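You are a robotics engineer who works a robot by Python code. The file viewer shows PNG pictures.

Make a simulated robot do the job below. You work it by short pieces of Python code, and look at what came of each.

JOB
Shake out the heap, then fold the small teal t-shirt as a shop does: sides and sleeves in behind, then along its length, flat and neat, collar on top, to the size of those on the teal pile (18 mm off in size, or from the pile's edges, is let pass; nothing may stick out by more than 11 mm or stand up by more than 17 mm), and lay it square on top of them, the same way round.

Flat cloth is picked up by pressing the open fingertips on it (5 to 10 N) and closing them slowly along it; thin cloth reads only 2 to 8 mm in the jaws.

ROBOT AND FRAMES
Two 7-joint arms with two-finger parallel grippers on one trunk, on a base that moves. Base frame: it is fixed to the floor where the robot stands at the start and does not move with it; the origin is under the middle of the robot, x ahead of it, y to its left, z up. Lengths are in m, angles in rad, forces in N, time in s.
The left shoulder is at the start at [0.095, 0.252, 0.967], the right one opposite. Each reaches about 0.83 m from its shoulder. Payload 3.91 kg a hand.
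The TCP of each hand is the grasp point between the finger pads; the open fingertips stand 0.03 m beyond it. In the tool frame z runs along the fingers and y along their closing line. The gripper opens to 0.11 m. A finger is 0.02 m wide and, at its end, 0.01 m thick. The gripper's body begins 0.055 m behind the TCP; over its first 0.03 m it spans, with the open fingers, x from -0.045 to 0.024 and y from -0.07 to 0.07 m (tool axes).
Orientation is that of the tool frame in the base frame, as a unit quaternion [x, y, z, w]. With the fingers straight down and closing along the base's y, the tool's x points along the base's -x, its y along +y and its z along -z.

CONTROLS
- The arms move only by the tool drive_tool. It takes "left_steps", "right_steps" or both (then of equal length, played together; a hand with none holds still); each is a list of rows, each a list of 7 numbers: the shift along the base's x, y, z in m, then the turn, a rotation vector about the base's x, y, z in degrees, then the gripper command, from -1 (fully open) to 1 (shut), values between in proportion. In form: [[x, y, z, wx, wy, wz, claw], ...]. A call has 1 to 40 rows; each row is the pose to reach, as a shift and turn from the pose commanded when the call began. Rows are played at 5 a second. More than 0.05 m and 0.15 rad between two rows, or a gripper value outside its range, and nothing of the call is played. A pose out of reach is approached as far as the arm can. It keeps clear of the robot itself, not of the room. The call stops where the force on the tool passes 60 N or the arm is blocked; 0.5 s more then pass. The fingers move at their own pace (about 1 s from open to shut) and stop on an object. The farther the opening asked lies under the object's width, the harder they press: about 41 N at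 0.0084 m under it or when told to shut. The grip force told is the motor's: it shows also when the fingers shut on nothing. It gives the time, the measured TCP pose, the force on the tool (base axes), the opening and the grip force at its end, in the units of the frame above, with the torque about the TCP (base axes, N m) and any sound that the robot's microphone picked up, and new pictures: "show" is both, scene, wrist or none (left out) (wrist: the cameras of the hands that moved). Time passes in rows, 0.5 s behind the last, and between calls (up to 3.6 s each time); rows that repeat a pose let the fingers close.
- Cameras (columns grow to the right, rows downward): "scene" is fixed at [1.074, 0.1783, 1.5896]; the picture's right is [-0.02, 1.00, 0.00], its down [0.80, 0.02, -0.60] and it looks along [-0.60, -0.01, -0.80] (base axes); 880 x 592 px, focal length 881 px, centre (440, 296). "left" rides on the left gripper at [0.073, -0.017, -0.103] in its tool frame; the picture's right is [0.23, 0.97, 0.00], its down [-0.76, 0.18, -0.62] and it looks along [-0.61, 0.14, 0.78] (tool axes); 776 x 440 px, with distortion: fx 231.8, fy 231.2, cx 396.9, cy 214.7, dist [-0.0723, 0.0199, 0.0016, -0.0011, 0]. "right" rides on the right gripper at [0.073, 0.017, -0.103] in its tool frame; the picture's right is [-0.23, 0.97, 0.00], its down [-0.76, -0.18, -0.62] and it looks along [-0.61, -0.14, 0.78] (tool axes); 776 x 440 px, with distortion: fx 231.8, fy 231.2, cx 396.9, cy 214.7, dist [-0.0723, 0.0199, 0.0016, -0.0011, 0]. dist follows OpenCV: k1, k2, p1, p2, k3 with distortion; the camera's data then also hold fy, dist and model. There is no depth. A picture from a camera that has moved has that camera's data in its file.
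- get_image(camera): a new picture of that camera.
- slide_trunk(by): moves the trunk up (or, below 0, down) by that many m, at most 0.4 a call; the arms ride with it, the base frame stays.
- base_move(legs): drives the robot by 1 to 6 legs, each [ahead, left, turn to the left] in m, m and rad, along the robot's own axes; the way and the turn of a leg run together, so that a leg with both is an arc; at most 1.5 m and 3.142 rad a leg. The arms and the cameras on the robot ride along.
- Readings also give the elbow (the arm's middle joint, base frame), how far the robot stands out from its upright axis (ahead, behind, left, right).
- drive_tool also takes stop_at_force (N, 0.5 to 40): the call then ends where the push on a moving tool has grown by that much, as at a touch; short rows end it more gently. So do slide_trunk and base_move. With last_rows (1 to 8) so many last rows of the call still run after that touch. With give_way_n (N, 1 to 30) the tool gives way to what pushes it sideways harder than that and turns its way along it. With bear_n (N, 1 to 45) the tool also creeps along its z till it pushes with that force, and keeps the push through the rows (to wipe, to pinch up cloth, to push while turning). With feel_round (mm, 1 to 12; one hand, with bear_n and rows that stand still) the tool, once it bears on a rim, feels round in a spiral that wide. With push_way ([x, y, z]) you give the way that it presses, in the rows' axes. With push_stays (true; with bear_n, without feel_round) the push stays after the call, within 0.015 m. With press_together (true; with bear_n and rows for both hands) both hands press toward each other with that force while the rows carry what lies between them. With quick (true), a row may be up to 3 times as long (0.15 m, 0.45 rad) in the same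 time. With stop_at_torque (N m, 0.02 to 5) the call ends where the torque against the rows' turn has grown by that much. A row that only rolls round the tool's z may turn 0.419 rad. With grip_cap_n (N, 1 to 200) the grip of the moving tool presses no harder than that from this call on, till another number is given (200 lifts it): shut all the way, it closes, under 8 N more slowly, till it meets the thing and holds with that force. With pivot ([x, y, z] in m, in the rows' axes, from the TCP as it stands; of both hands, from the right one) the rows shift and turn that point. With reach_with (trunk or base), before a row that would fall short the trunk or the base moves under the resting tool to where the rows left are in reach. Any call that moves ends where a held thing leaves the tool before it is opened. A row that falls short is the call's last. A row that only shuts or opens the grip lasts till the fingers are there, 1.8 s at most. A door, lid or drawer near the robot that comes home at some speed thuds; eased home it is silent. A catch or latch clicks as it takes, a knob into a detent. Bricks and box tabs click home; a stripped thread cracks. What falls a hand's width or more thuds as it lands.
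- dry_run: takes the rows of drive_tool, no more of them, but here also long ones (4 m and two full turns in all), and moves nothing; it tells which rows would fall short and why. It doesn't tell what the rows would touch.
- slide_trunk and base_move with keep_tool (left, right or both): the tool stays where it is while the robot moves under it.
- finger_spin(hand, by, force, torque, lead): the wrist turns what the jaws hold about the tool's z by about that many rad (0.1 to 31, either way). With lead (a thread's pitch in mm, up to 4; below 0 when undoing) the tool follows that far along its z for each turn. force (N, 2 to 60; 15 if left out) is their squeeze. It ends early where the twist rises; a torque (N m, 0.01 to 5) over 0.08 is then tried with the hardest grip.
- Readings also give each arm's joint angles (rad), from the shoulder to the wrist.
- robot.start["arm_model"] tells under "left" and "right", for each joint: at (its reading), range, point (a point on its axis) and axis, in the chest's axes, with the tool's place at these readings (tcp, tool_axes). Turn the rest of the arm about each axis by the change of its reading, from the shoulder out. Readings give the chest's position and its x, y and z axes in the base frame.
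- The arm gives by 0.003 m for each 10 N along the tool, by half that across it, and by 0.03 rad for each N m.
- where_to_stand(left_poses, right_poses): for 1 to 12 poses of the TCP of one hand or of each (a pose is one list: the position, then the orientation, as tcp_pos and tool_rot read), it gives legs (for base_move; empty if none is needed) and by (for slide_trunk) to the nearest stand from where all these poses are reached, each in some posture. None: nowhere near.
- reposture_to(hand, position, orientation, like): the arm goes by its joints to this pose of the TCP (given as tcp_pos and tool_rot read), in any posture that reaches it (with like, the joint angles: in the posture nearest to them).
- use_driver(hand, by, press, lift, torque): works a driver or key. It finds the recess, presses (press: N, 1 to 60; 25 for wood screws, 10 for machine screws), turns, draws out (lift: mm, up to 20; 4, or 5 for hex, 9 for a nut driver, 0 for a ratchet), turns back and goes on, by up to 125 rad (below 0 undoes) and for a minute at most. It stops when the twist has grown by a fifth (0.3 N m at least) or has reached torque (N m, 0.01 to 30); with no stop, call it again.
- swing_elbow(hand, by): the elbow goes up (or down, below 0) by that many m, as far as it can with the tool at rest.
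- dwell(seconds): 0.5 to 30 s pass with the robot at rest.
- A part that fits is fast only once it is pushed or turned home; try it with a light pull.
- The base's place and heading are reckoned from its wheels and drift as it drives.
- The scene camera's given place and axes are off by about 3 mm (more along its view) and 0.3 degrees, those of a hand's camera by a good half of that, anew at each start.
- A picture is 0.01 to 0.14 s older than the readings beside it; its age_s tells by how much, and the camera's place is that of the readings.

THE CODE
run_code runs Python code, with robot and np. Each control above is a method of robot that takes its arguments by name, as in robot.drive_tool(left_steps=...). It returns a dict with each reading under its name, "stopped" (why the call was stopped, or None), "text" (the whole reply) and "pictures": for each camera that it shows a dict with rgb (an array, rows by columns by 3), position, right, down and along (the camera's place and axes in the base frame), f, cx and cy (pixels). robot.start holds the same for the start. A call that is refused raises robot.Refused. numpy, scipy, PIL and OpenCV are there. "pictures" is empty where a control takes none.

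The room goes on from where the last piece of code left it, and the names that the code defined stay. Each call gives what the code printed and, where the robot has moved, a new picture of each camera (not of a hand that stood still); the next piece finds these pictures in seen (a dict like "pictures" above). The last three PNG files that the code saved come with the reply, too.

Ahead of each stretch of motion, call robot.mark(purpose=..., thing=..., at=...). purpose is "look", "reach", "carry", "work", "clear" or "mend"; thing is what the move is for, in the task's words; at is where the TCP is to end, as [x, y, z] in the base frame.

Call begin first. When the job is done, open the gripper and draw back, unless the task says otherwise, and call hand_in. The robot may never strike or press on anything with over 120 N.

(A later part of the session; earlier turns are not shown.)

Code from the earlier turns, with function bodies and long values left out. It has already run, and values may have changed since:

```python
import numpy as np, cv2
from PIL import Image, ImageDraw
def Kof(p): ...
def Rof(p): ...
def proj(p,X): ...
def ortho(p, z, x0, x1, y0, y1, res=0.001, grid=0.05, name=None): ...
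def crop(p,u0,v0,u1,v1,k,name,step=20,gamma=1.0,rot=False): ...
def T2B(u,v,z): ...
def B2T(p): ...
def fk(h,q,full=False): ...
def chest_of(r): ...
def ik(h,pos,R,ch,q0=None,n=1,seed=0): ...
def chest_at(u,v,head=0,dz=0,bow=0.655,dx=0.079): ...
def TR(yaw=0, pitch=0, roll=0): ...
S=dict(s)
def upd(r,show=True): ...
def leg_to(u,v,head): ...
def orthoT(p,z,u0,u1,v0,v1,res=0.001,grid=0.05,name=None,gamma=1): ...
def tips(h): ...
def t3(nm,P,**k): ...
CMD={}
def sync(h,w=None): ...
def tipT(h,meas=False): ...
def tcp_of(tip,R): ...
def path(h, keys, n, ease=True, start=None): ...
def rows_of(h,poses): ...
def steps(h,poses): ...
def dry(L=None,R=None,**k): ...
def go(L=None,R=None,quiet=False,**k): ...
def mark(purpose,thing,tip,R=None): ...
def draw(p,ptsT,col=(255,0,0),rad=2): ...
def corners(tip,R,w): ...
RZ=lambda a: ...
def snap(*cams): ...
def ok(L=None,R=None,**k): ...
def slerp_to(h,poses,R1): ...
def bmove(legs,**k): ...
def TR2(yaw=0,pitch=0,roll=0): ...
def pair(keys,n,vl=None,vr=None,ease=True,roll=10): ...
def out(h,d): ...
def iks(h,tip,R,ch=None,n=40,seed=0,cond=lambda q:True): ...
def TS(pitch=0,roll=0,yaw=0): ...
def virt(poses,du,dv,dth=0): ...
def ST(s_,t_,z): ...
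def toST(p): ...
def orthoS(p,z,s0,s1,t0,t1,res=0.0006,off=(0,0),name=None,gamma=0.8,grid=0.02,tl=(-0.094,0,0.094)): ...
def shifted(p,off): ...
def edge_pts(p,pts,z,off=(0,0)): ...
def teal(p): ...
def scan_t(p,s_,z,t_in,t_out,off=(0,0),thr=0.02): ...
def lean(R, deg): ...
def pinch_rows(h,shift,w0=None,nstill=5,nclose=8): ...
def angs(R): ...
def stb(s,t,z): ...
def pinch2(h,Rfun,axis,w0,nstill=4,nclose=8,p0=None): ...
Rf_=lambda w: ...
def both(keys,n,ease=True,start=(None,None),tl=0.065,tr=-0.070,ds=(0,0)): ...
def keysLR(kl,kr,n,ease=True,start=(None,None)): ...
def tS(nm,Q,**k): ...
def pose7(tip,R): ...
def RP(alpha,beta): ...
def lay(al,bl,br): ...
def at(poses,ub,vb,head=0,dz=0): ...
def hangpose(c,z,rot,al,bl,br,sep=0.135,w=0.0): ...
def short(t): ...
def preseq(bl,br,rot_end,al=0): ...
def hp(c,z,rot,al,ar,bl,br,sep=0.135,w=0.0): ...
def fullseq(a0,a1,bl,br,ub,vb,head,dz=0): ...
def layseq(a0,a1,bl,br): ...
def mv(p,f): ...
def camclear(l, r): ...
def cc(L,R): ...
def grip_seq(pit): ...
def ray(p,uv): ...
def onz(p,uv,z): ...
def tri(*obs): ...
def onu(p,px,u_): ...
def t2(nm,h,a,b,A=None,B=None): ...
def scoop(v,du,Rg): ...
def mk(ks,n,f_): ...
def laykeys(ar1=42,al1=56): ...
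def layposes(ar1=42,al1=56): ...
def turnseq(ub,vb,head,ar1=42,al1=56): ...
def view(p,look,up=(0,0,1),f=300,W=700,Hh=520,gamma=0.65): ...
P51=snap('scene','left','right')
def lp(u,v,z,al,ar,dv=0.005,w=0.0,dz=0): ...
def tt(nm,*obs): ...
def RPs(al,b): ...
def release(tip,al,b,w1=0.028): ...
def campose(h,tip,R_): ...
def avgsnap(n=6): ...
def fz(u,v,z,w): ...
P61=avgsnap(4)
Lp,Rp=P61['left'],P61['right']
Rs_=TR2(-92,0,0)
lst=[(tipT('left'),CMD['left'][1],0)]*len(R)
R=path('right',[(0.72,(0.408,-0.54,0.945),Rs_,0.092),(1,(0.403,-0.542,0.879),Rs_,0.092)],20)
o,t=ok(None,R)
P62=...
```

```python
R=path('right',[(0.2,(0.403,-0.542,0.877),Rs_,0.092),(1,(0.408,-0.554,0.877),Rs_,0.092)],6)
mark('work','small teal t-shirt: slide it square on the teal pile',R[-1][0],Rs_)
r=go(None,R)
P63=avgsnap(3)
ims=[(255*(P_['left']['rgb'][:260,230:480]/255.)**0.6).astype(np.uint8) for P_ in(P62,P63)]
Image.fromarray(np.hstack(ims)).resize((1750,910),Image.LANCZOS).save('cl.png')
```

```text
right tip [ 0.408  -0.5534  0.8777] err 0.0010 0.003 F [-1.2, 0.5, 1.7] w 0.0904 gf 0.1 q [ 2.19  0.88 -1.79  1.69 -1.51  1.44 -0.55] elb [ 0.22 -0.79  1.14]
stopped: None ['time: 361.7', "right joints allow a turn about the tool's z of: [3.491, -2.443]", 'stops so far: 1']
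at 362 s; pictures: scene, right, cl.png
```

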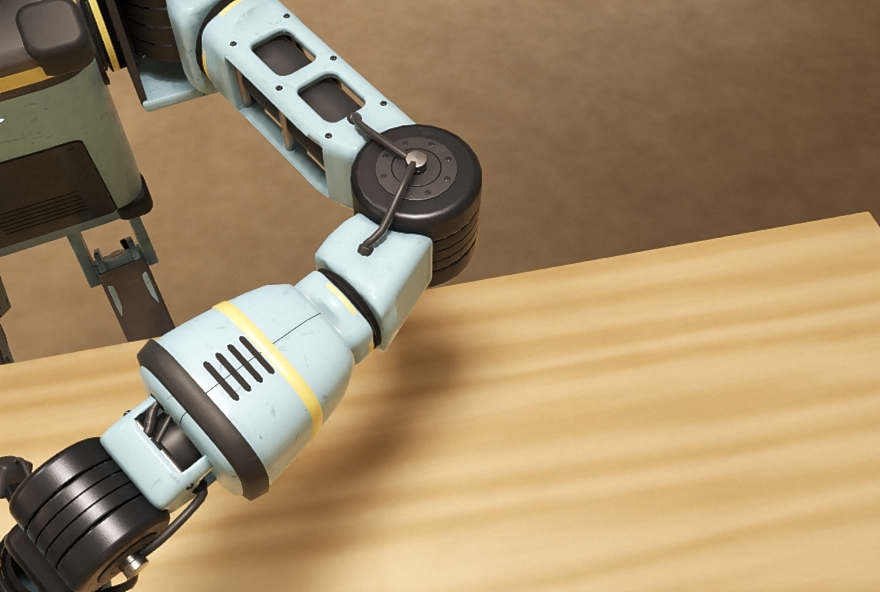

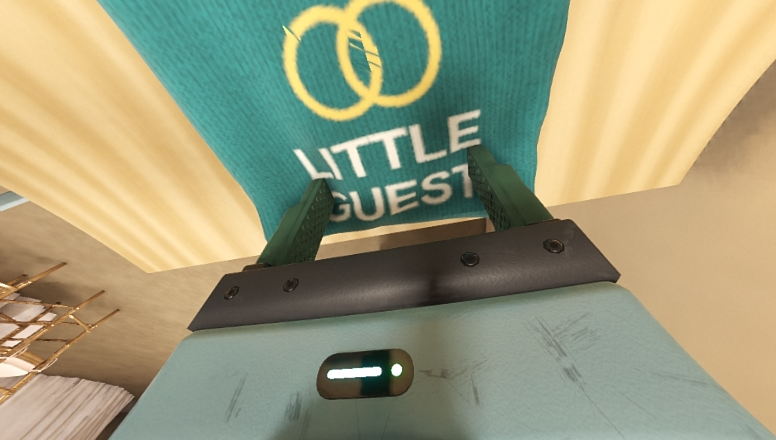

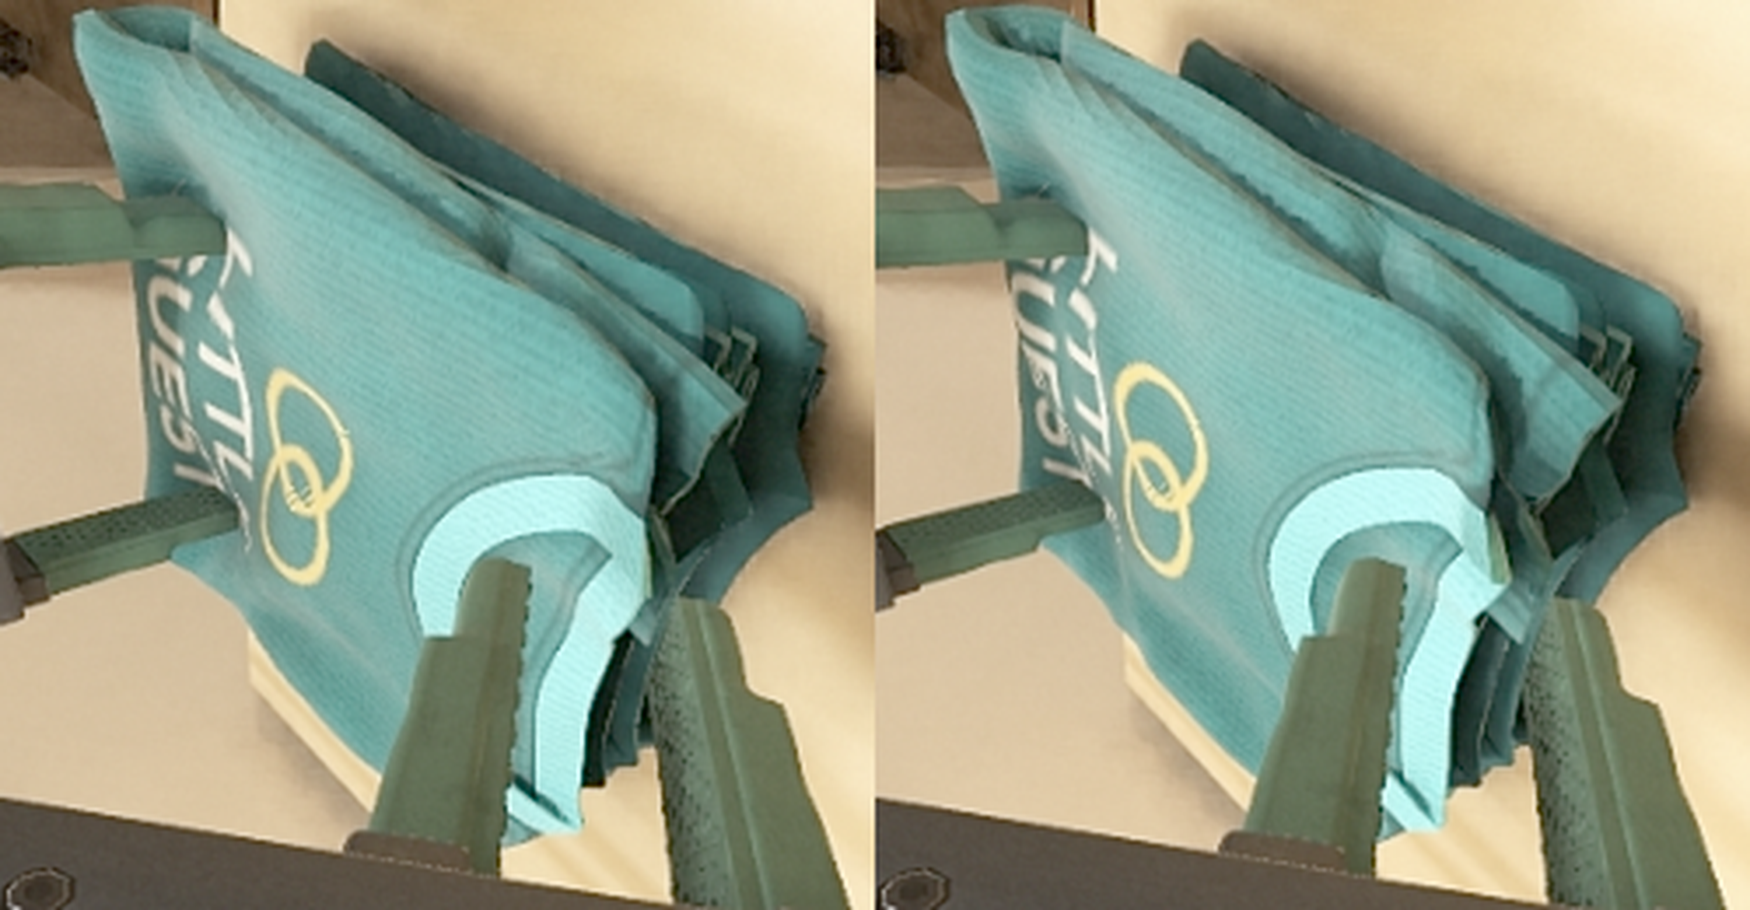

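```python
Rk2=RPs(10,3)
L=path('left',[(0.55,(0.332,-0.335,0.895),RPs(22,5),0.0),(1,(0.328,-0.338,0.8605),Rk2,0.0)],8)
R=path('right',[(0.6,(0.408,-0.553,0.93),Rs_,0.092),(1,(0.408,-0.55,0.945),Rs_,0.092)],8)
o,t=ok(L,R); print(o,t,steps('left',L),cc(L,R))
mark('reach','near hem corner of the folded t-shirt',L[-1][0],Rk2)
r=go(L,R)
P64=avgsnap(4)
Image.fromarray((255*(P64['left']['rgb'][:270,100:480]/255.)**0.6).astype(np.uint8)).resize((1520,1080),Image.LANCZOS).save('cl.png')
orthoT(P64['left'],0.865,0.27,0.42,-0.50,-0.32,res=0.0002,grid=0.01,gamma=0.6,name='o.png');
```

```text
True every row is in reach (np.float64(0.010568655153212267), 0.10362577992203519) 0.1156
left tip [ 0.3284 -0.3385  0.8603] err 0.0007 0.005 F [0.8, -0.2, 0.3] w 0.0 gf 31.9 q [ 2.16  0.12 -1.8   1.5   1.7  -1.18  1.17] elb [ 0.17 -0.03  1.14]
right tip [ 0.4081 -0.5498  0.9453] err 0.0004 0.001 F [0.1, -0.7, 0.4] w 0.0904 gf 0.1 q [ 2.28  0.87 -1.72  1.68 -1.44  1.57 -0.55] elb [ 0.21 -0.79  1.16]
stopped: None ['time: 363.9', "left joints allow a turn about the tool's z of: [4.189, -2.094]", "right joints allow a turn about the tool's z of: [3.491, -2.443]", 'stops so far: 1']
at 364 s; pictures: scene, right, left, cl.png, o.png
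```

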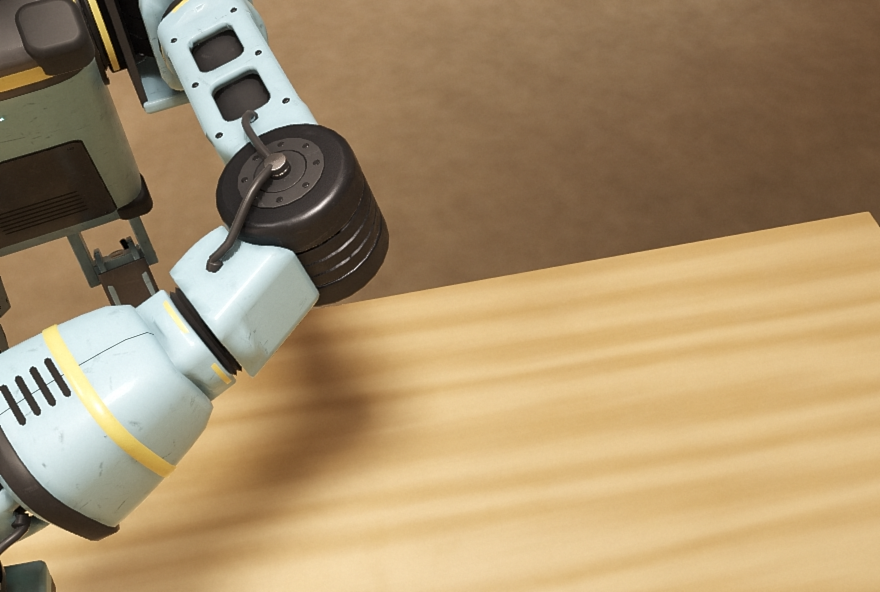

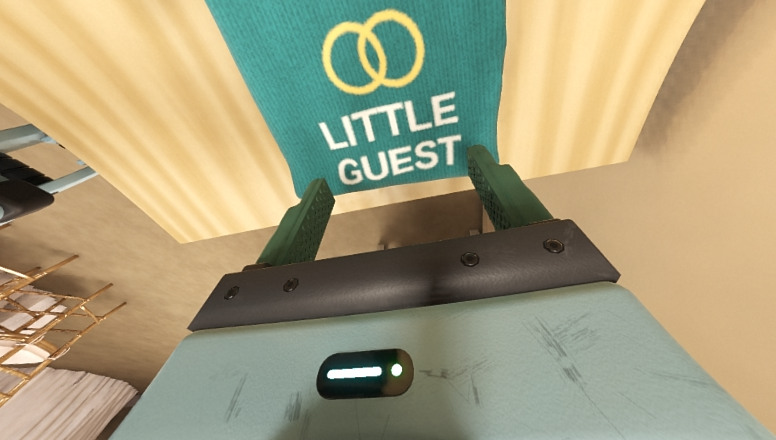

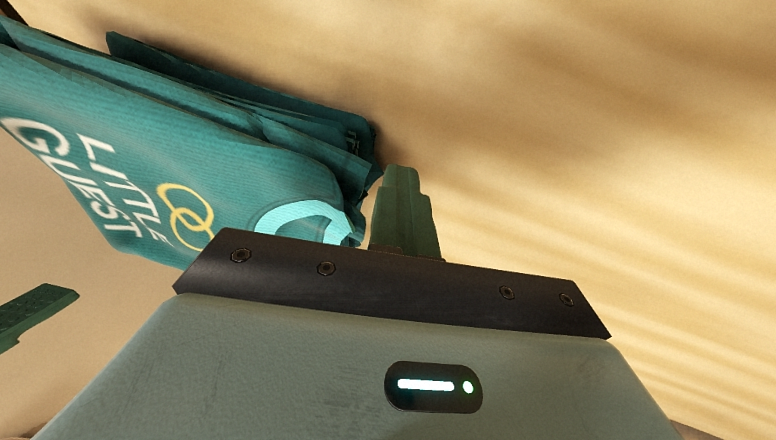

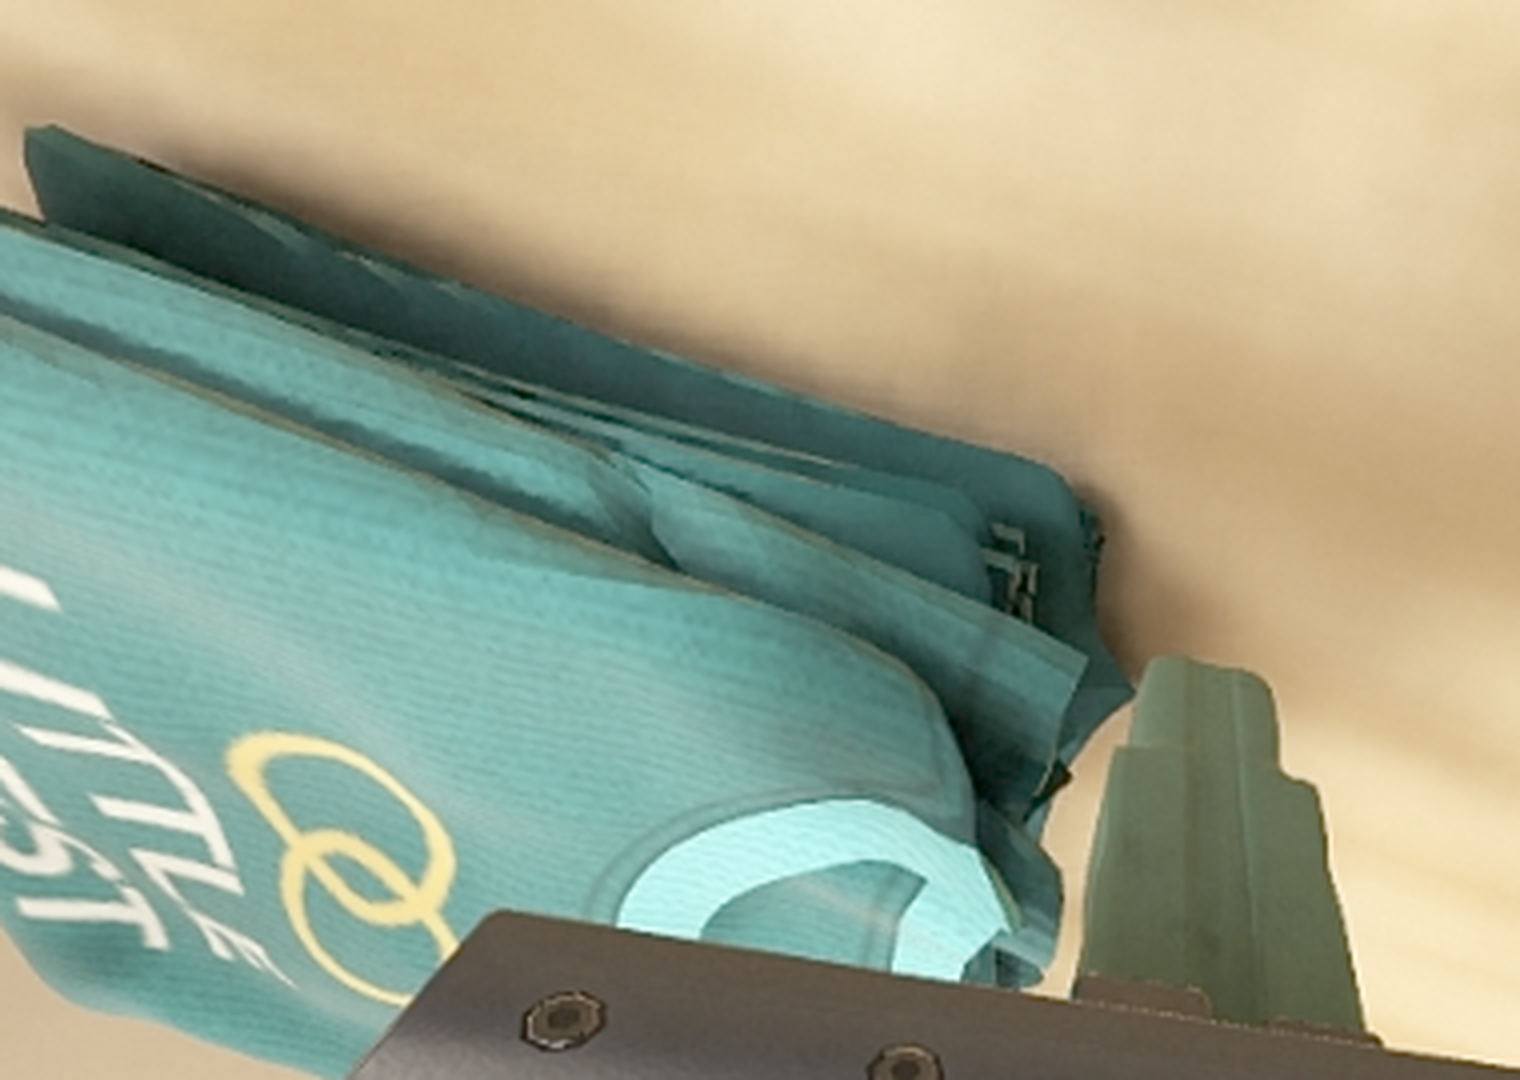

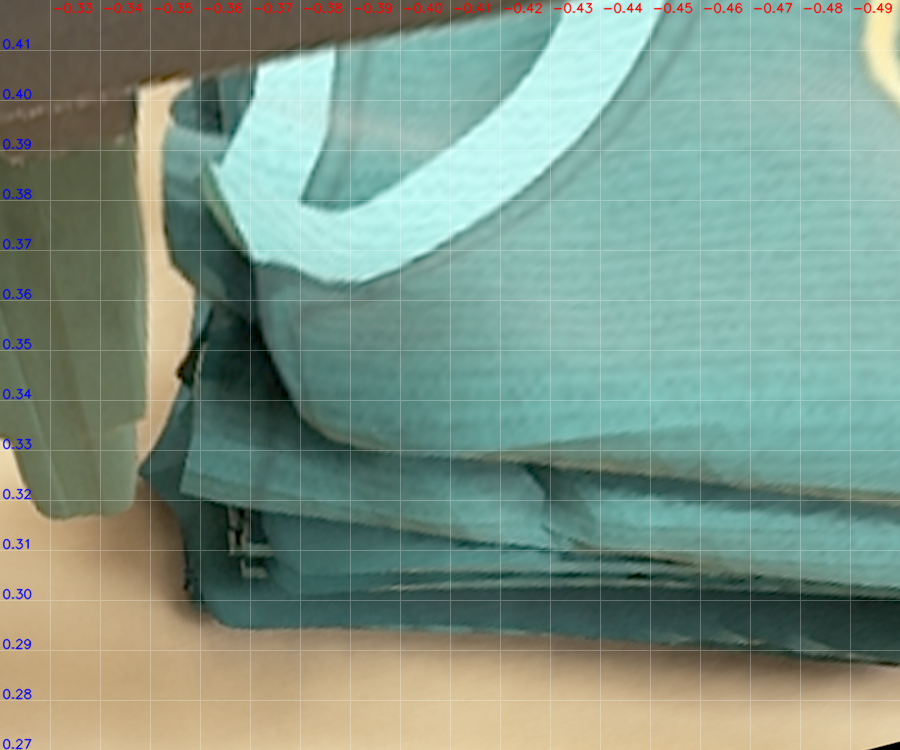

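```python
L=path('left',[(1,(0.329,-0.369,0.8605),Rk2,0.0)],8,ease=False)
mark('work','near hem corner of the folded t-shirt: push it in',L[-1][0],Rk2)
r=go(L)
P65=avgsnap(4)
Image.fromarray((255*(P65['left']['rgb'][:270,100:480]/255.)**0.6).astype(np.uint8)).resize((1520,1080),Image.LANCZOS).save('cl.png')
a=orthoT(P64['left'],0.865,0.27,0.42,-0.62,-0.32,res=0.00025,grid=0.01,gamma=0.6)
b=orthoT(P65['left'],0.865,0.27,0.42,-0.62,-0.32,res=0.00025,grid=0.01,gamma=0.6)
Image.fromarray(np.vstack([a,b])).save('o.png')
```

```text
left tip [ 0.3296 -0.3692  0.8606] err 0.0007 0.005 F [0.3, 0.3, 1.1] w 0.0 gf 31.9 q [ 2.16  0.03 -1.8   1.43  1.72 -1.18  1.18] elb [ 0.18 -0.06  1.14]
stopped: None ['time: 365.7', "left joints allow a turn about the tool's z of: [4.189, -1.92]", 'stops so far: 1']
at 366 s; pictures: scene, left, cl.png, o.png
```

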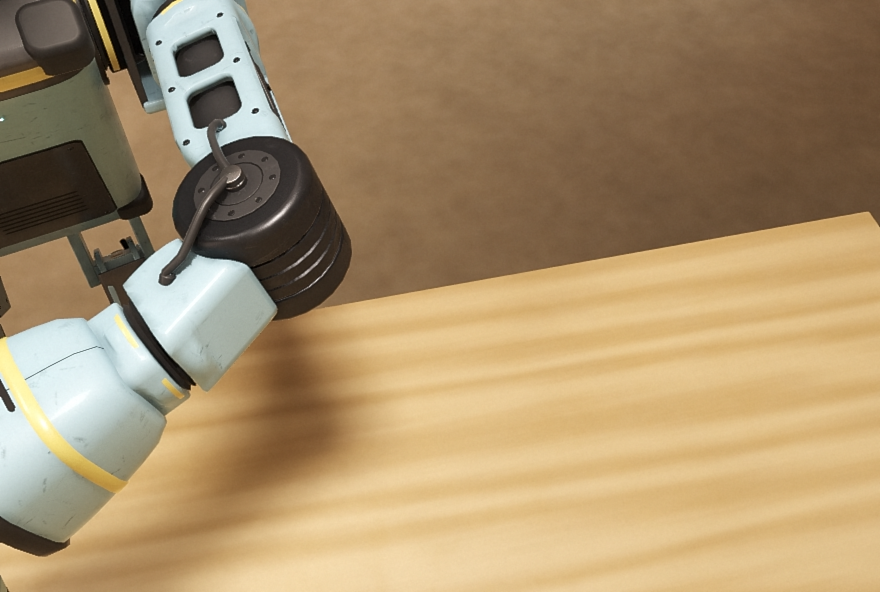

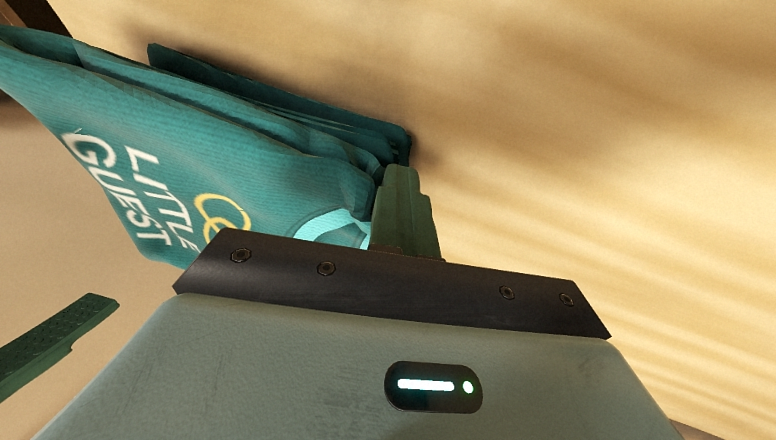

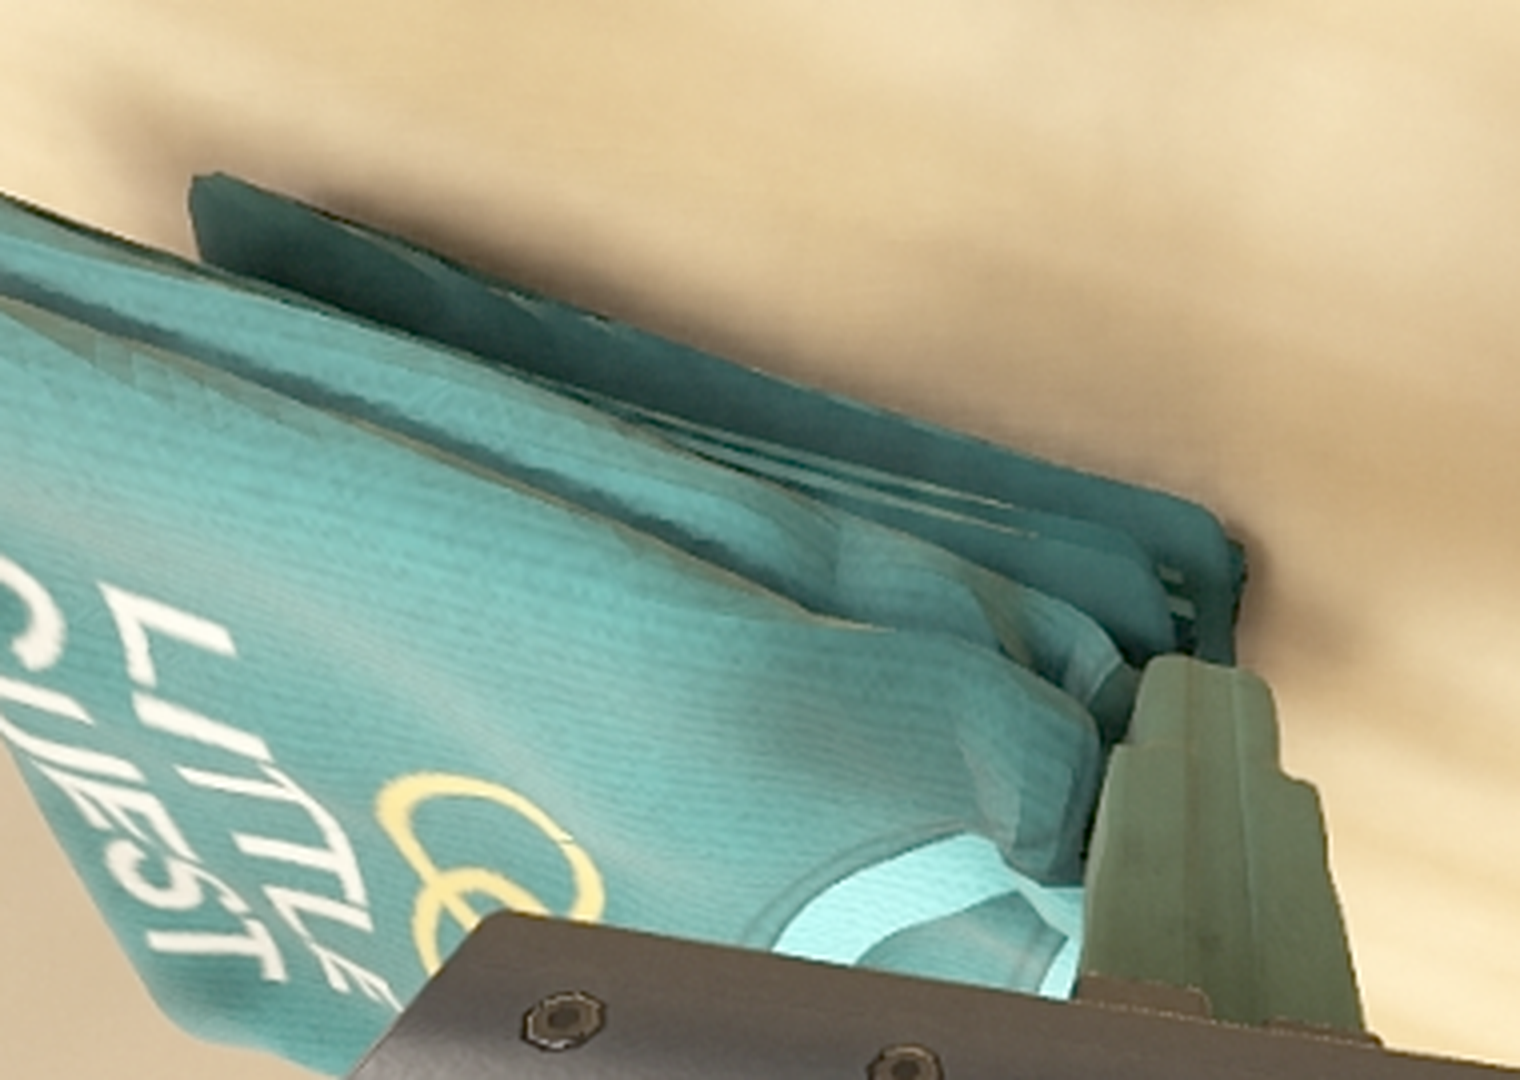

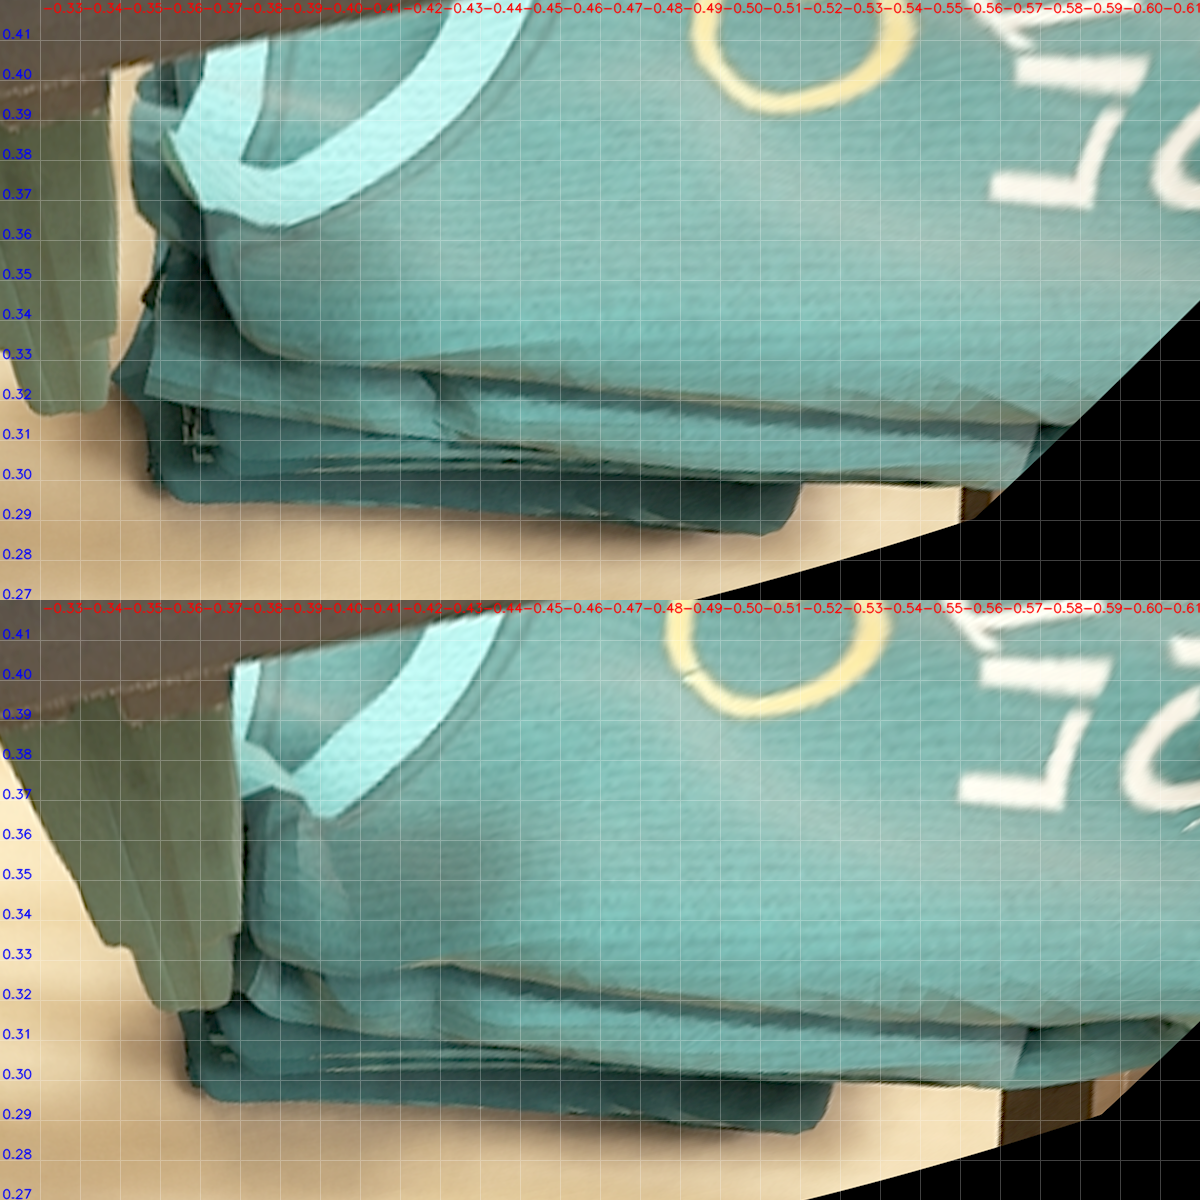

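```python
L=path('left',[(0.3,(0.33,-0.352,0.866),Rk2,0.0),(1,(0.35,-0.335,0.935),RPs(22,3),0.0)],7)
print(ok(L,None))
mark('clear','near hem corner of the folded t-shirt',L[-1][0],L[-1][1])
r=go(L)
P66=avgsnap(4)
Image.fromarray((255*(P66['left']['rgb'][:270,130:450]/255.)**0.6).astype(np.uint8)).resize((1440,1215),Image.LANCZOS).save('cl.png')
orthoT(P66['left'],0.875,0.27,0.53,-0.64,-0.32,res=0.0003,grid=0.02,gamma=0.6,name='o.png');
```

```text
(True, 'every row is in reach')
left tip [ 0.3506 -0.3349  0.935 ] err 0.0006 0.006 F [0.3, -0.1, 0.2] w 0.0 gf 31.5 q [ 2.19  0.22 -1.66  1.48  1.84 -1.16  1.03] elb [0.16 0.   1.15]
stopped: None ['time: 367.5', "left joints allow a turn about the tool's z of: [4.014, -2.443]", 'stops so far: 1']
at 368 s; pictures: scene, left, cl.png, o.png
```

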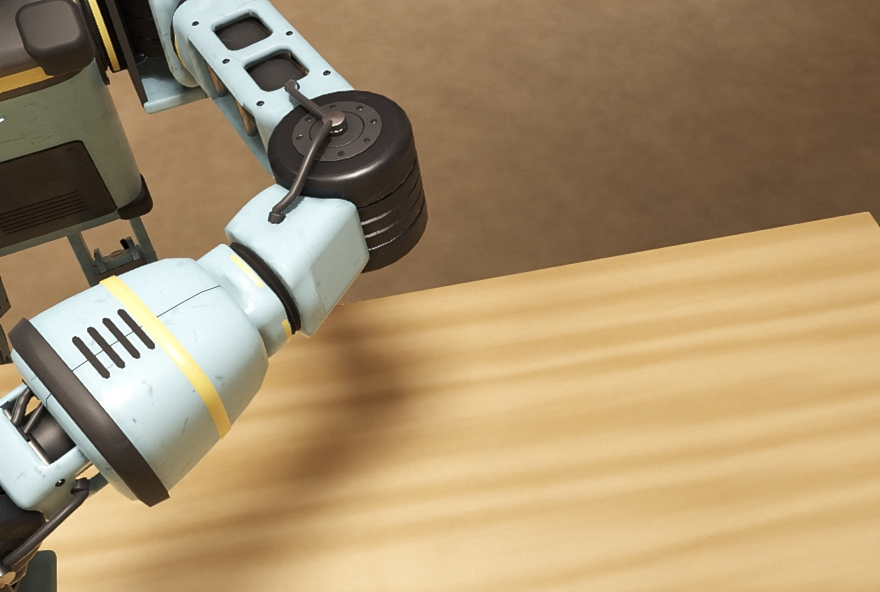

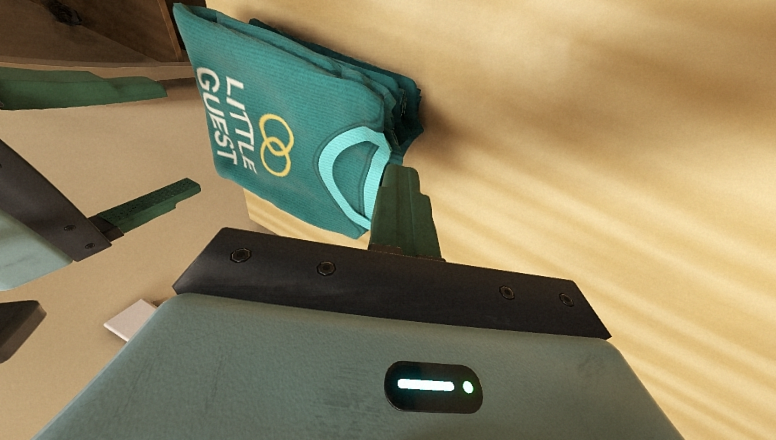

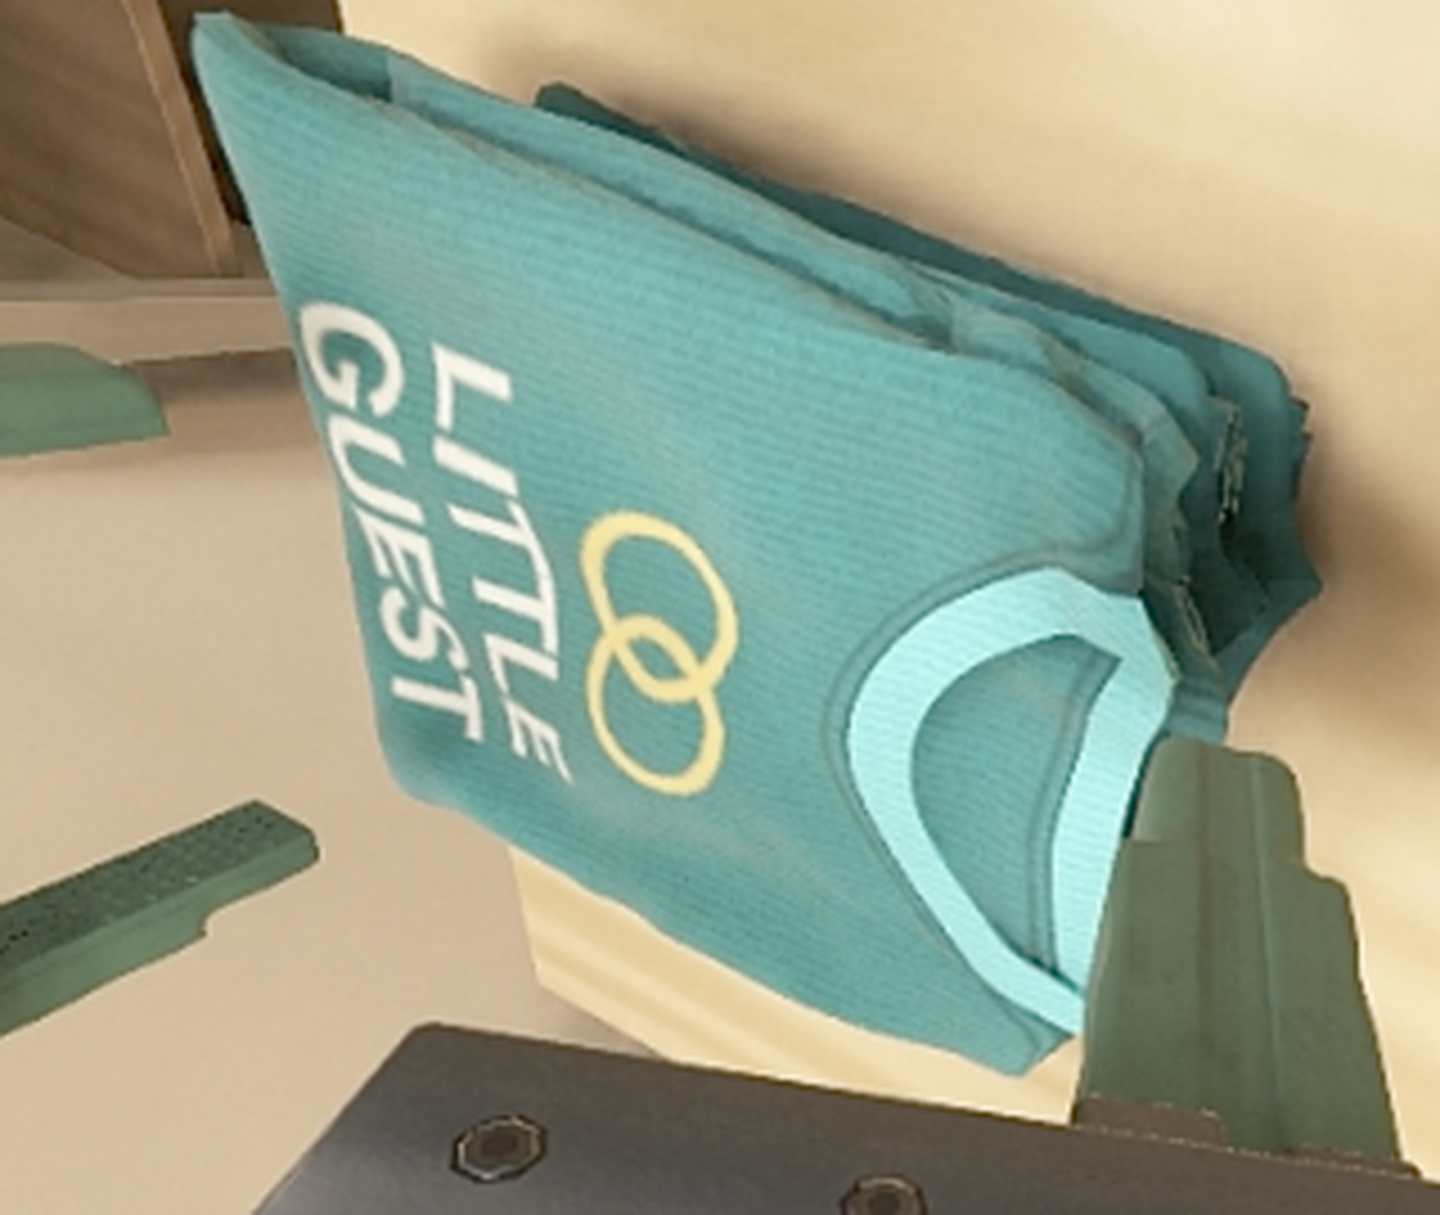

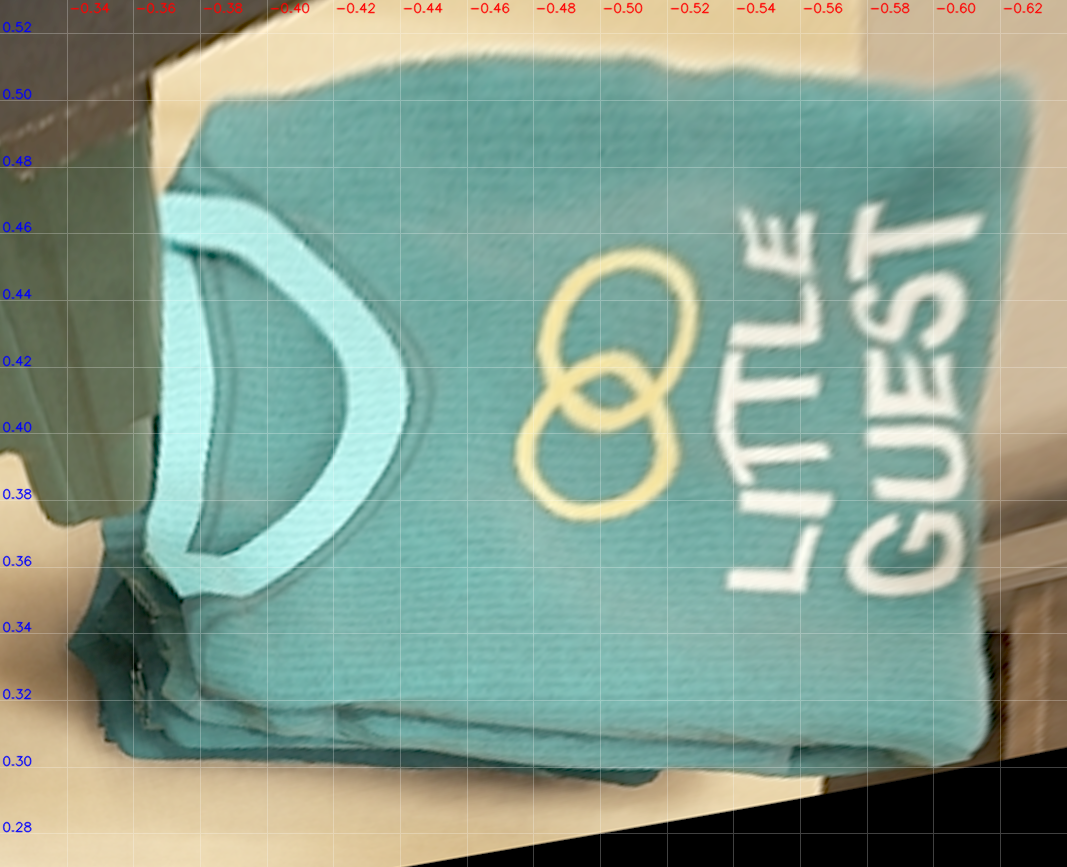

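```python
crop(P66['left'],360,80,440,180,10,'cl.png',step=5,gamma=0.5)
crop(P64['left'],320,170,390,255,12,'cl2.png',step=5,gamma=0.5)
crop(P63['left'],385,130,455,215,12,'cl3.png',step=5,gamma=0.5)
```

```text
at 368 s; pictures: cl.png, cl2.png, cl3.png
```

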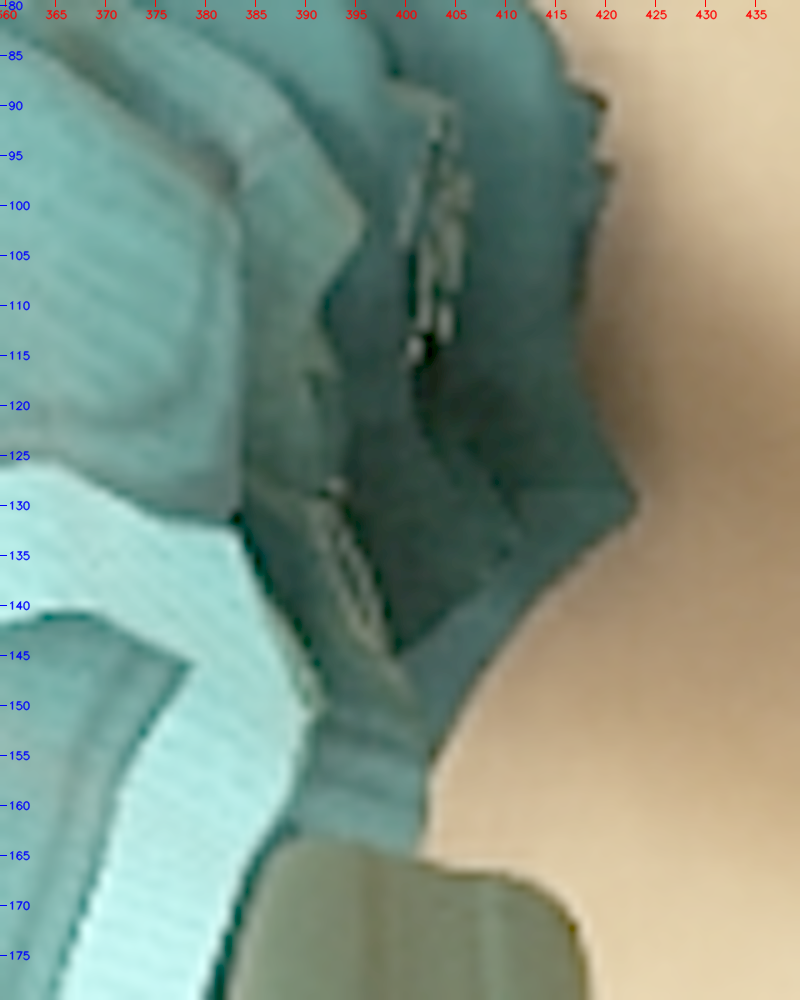

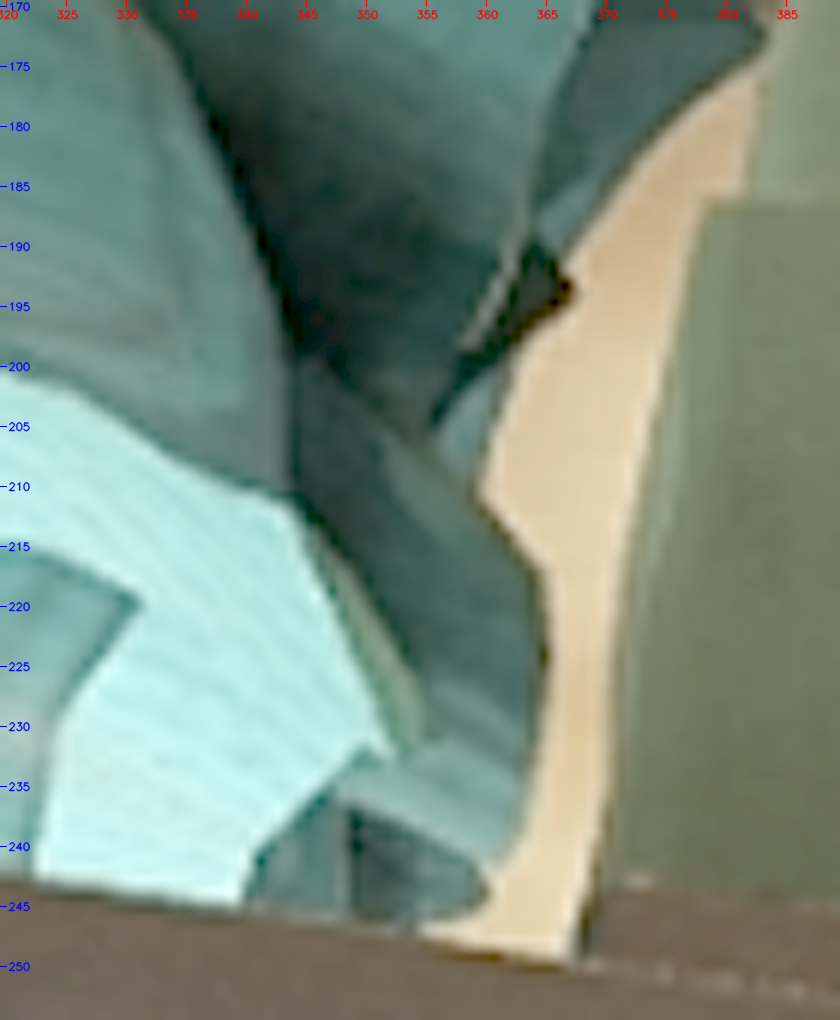

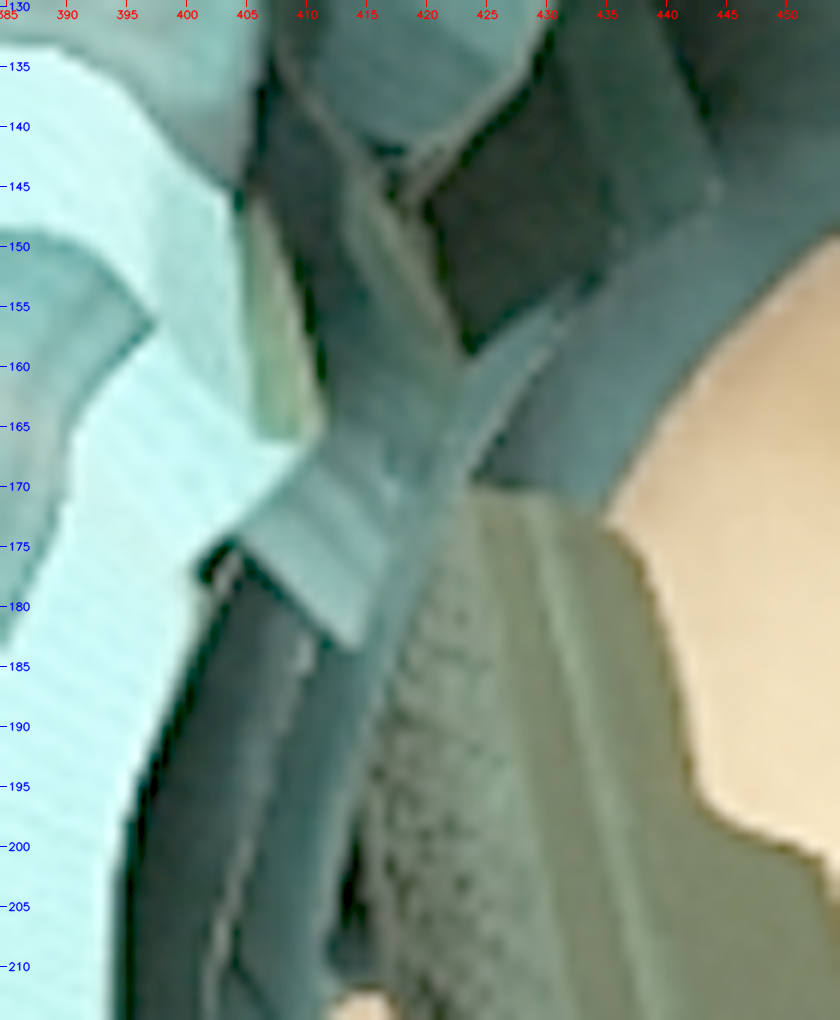

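```python
P67=avgsnap(6); P67['scene']=snap('scene')['scene']
Image.fromarray(P67['left']['rgb']).resize((1552,880),Image.BICUBIC).save('l.png')
Image.fromarray(P67['right']['rgb']).resize((1552,880),Image.BICUBIC).save('r.png')
Image.fromarray(P67['scene']['rgb']).save('s.png')
print(tipT('left',True),tipT('right',True))
for c in ['left','right','scene']: print(c,B2T(np.array(P67[c]['position'])))
```

```text
[ 0.3506 -0.3349  0.935 ] [ 0.4081 -0.5501  0.9453]
left [ 0.2703 -0.3024  1.0619]
right [ 0.4271 -0.4783  1.0788]
scene [ 0.5892 -0.0228  1.5896]
at 368 s; pictures: l.png, r.png, s.png
```

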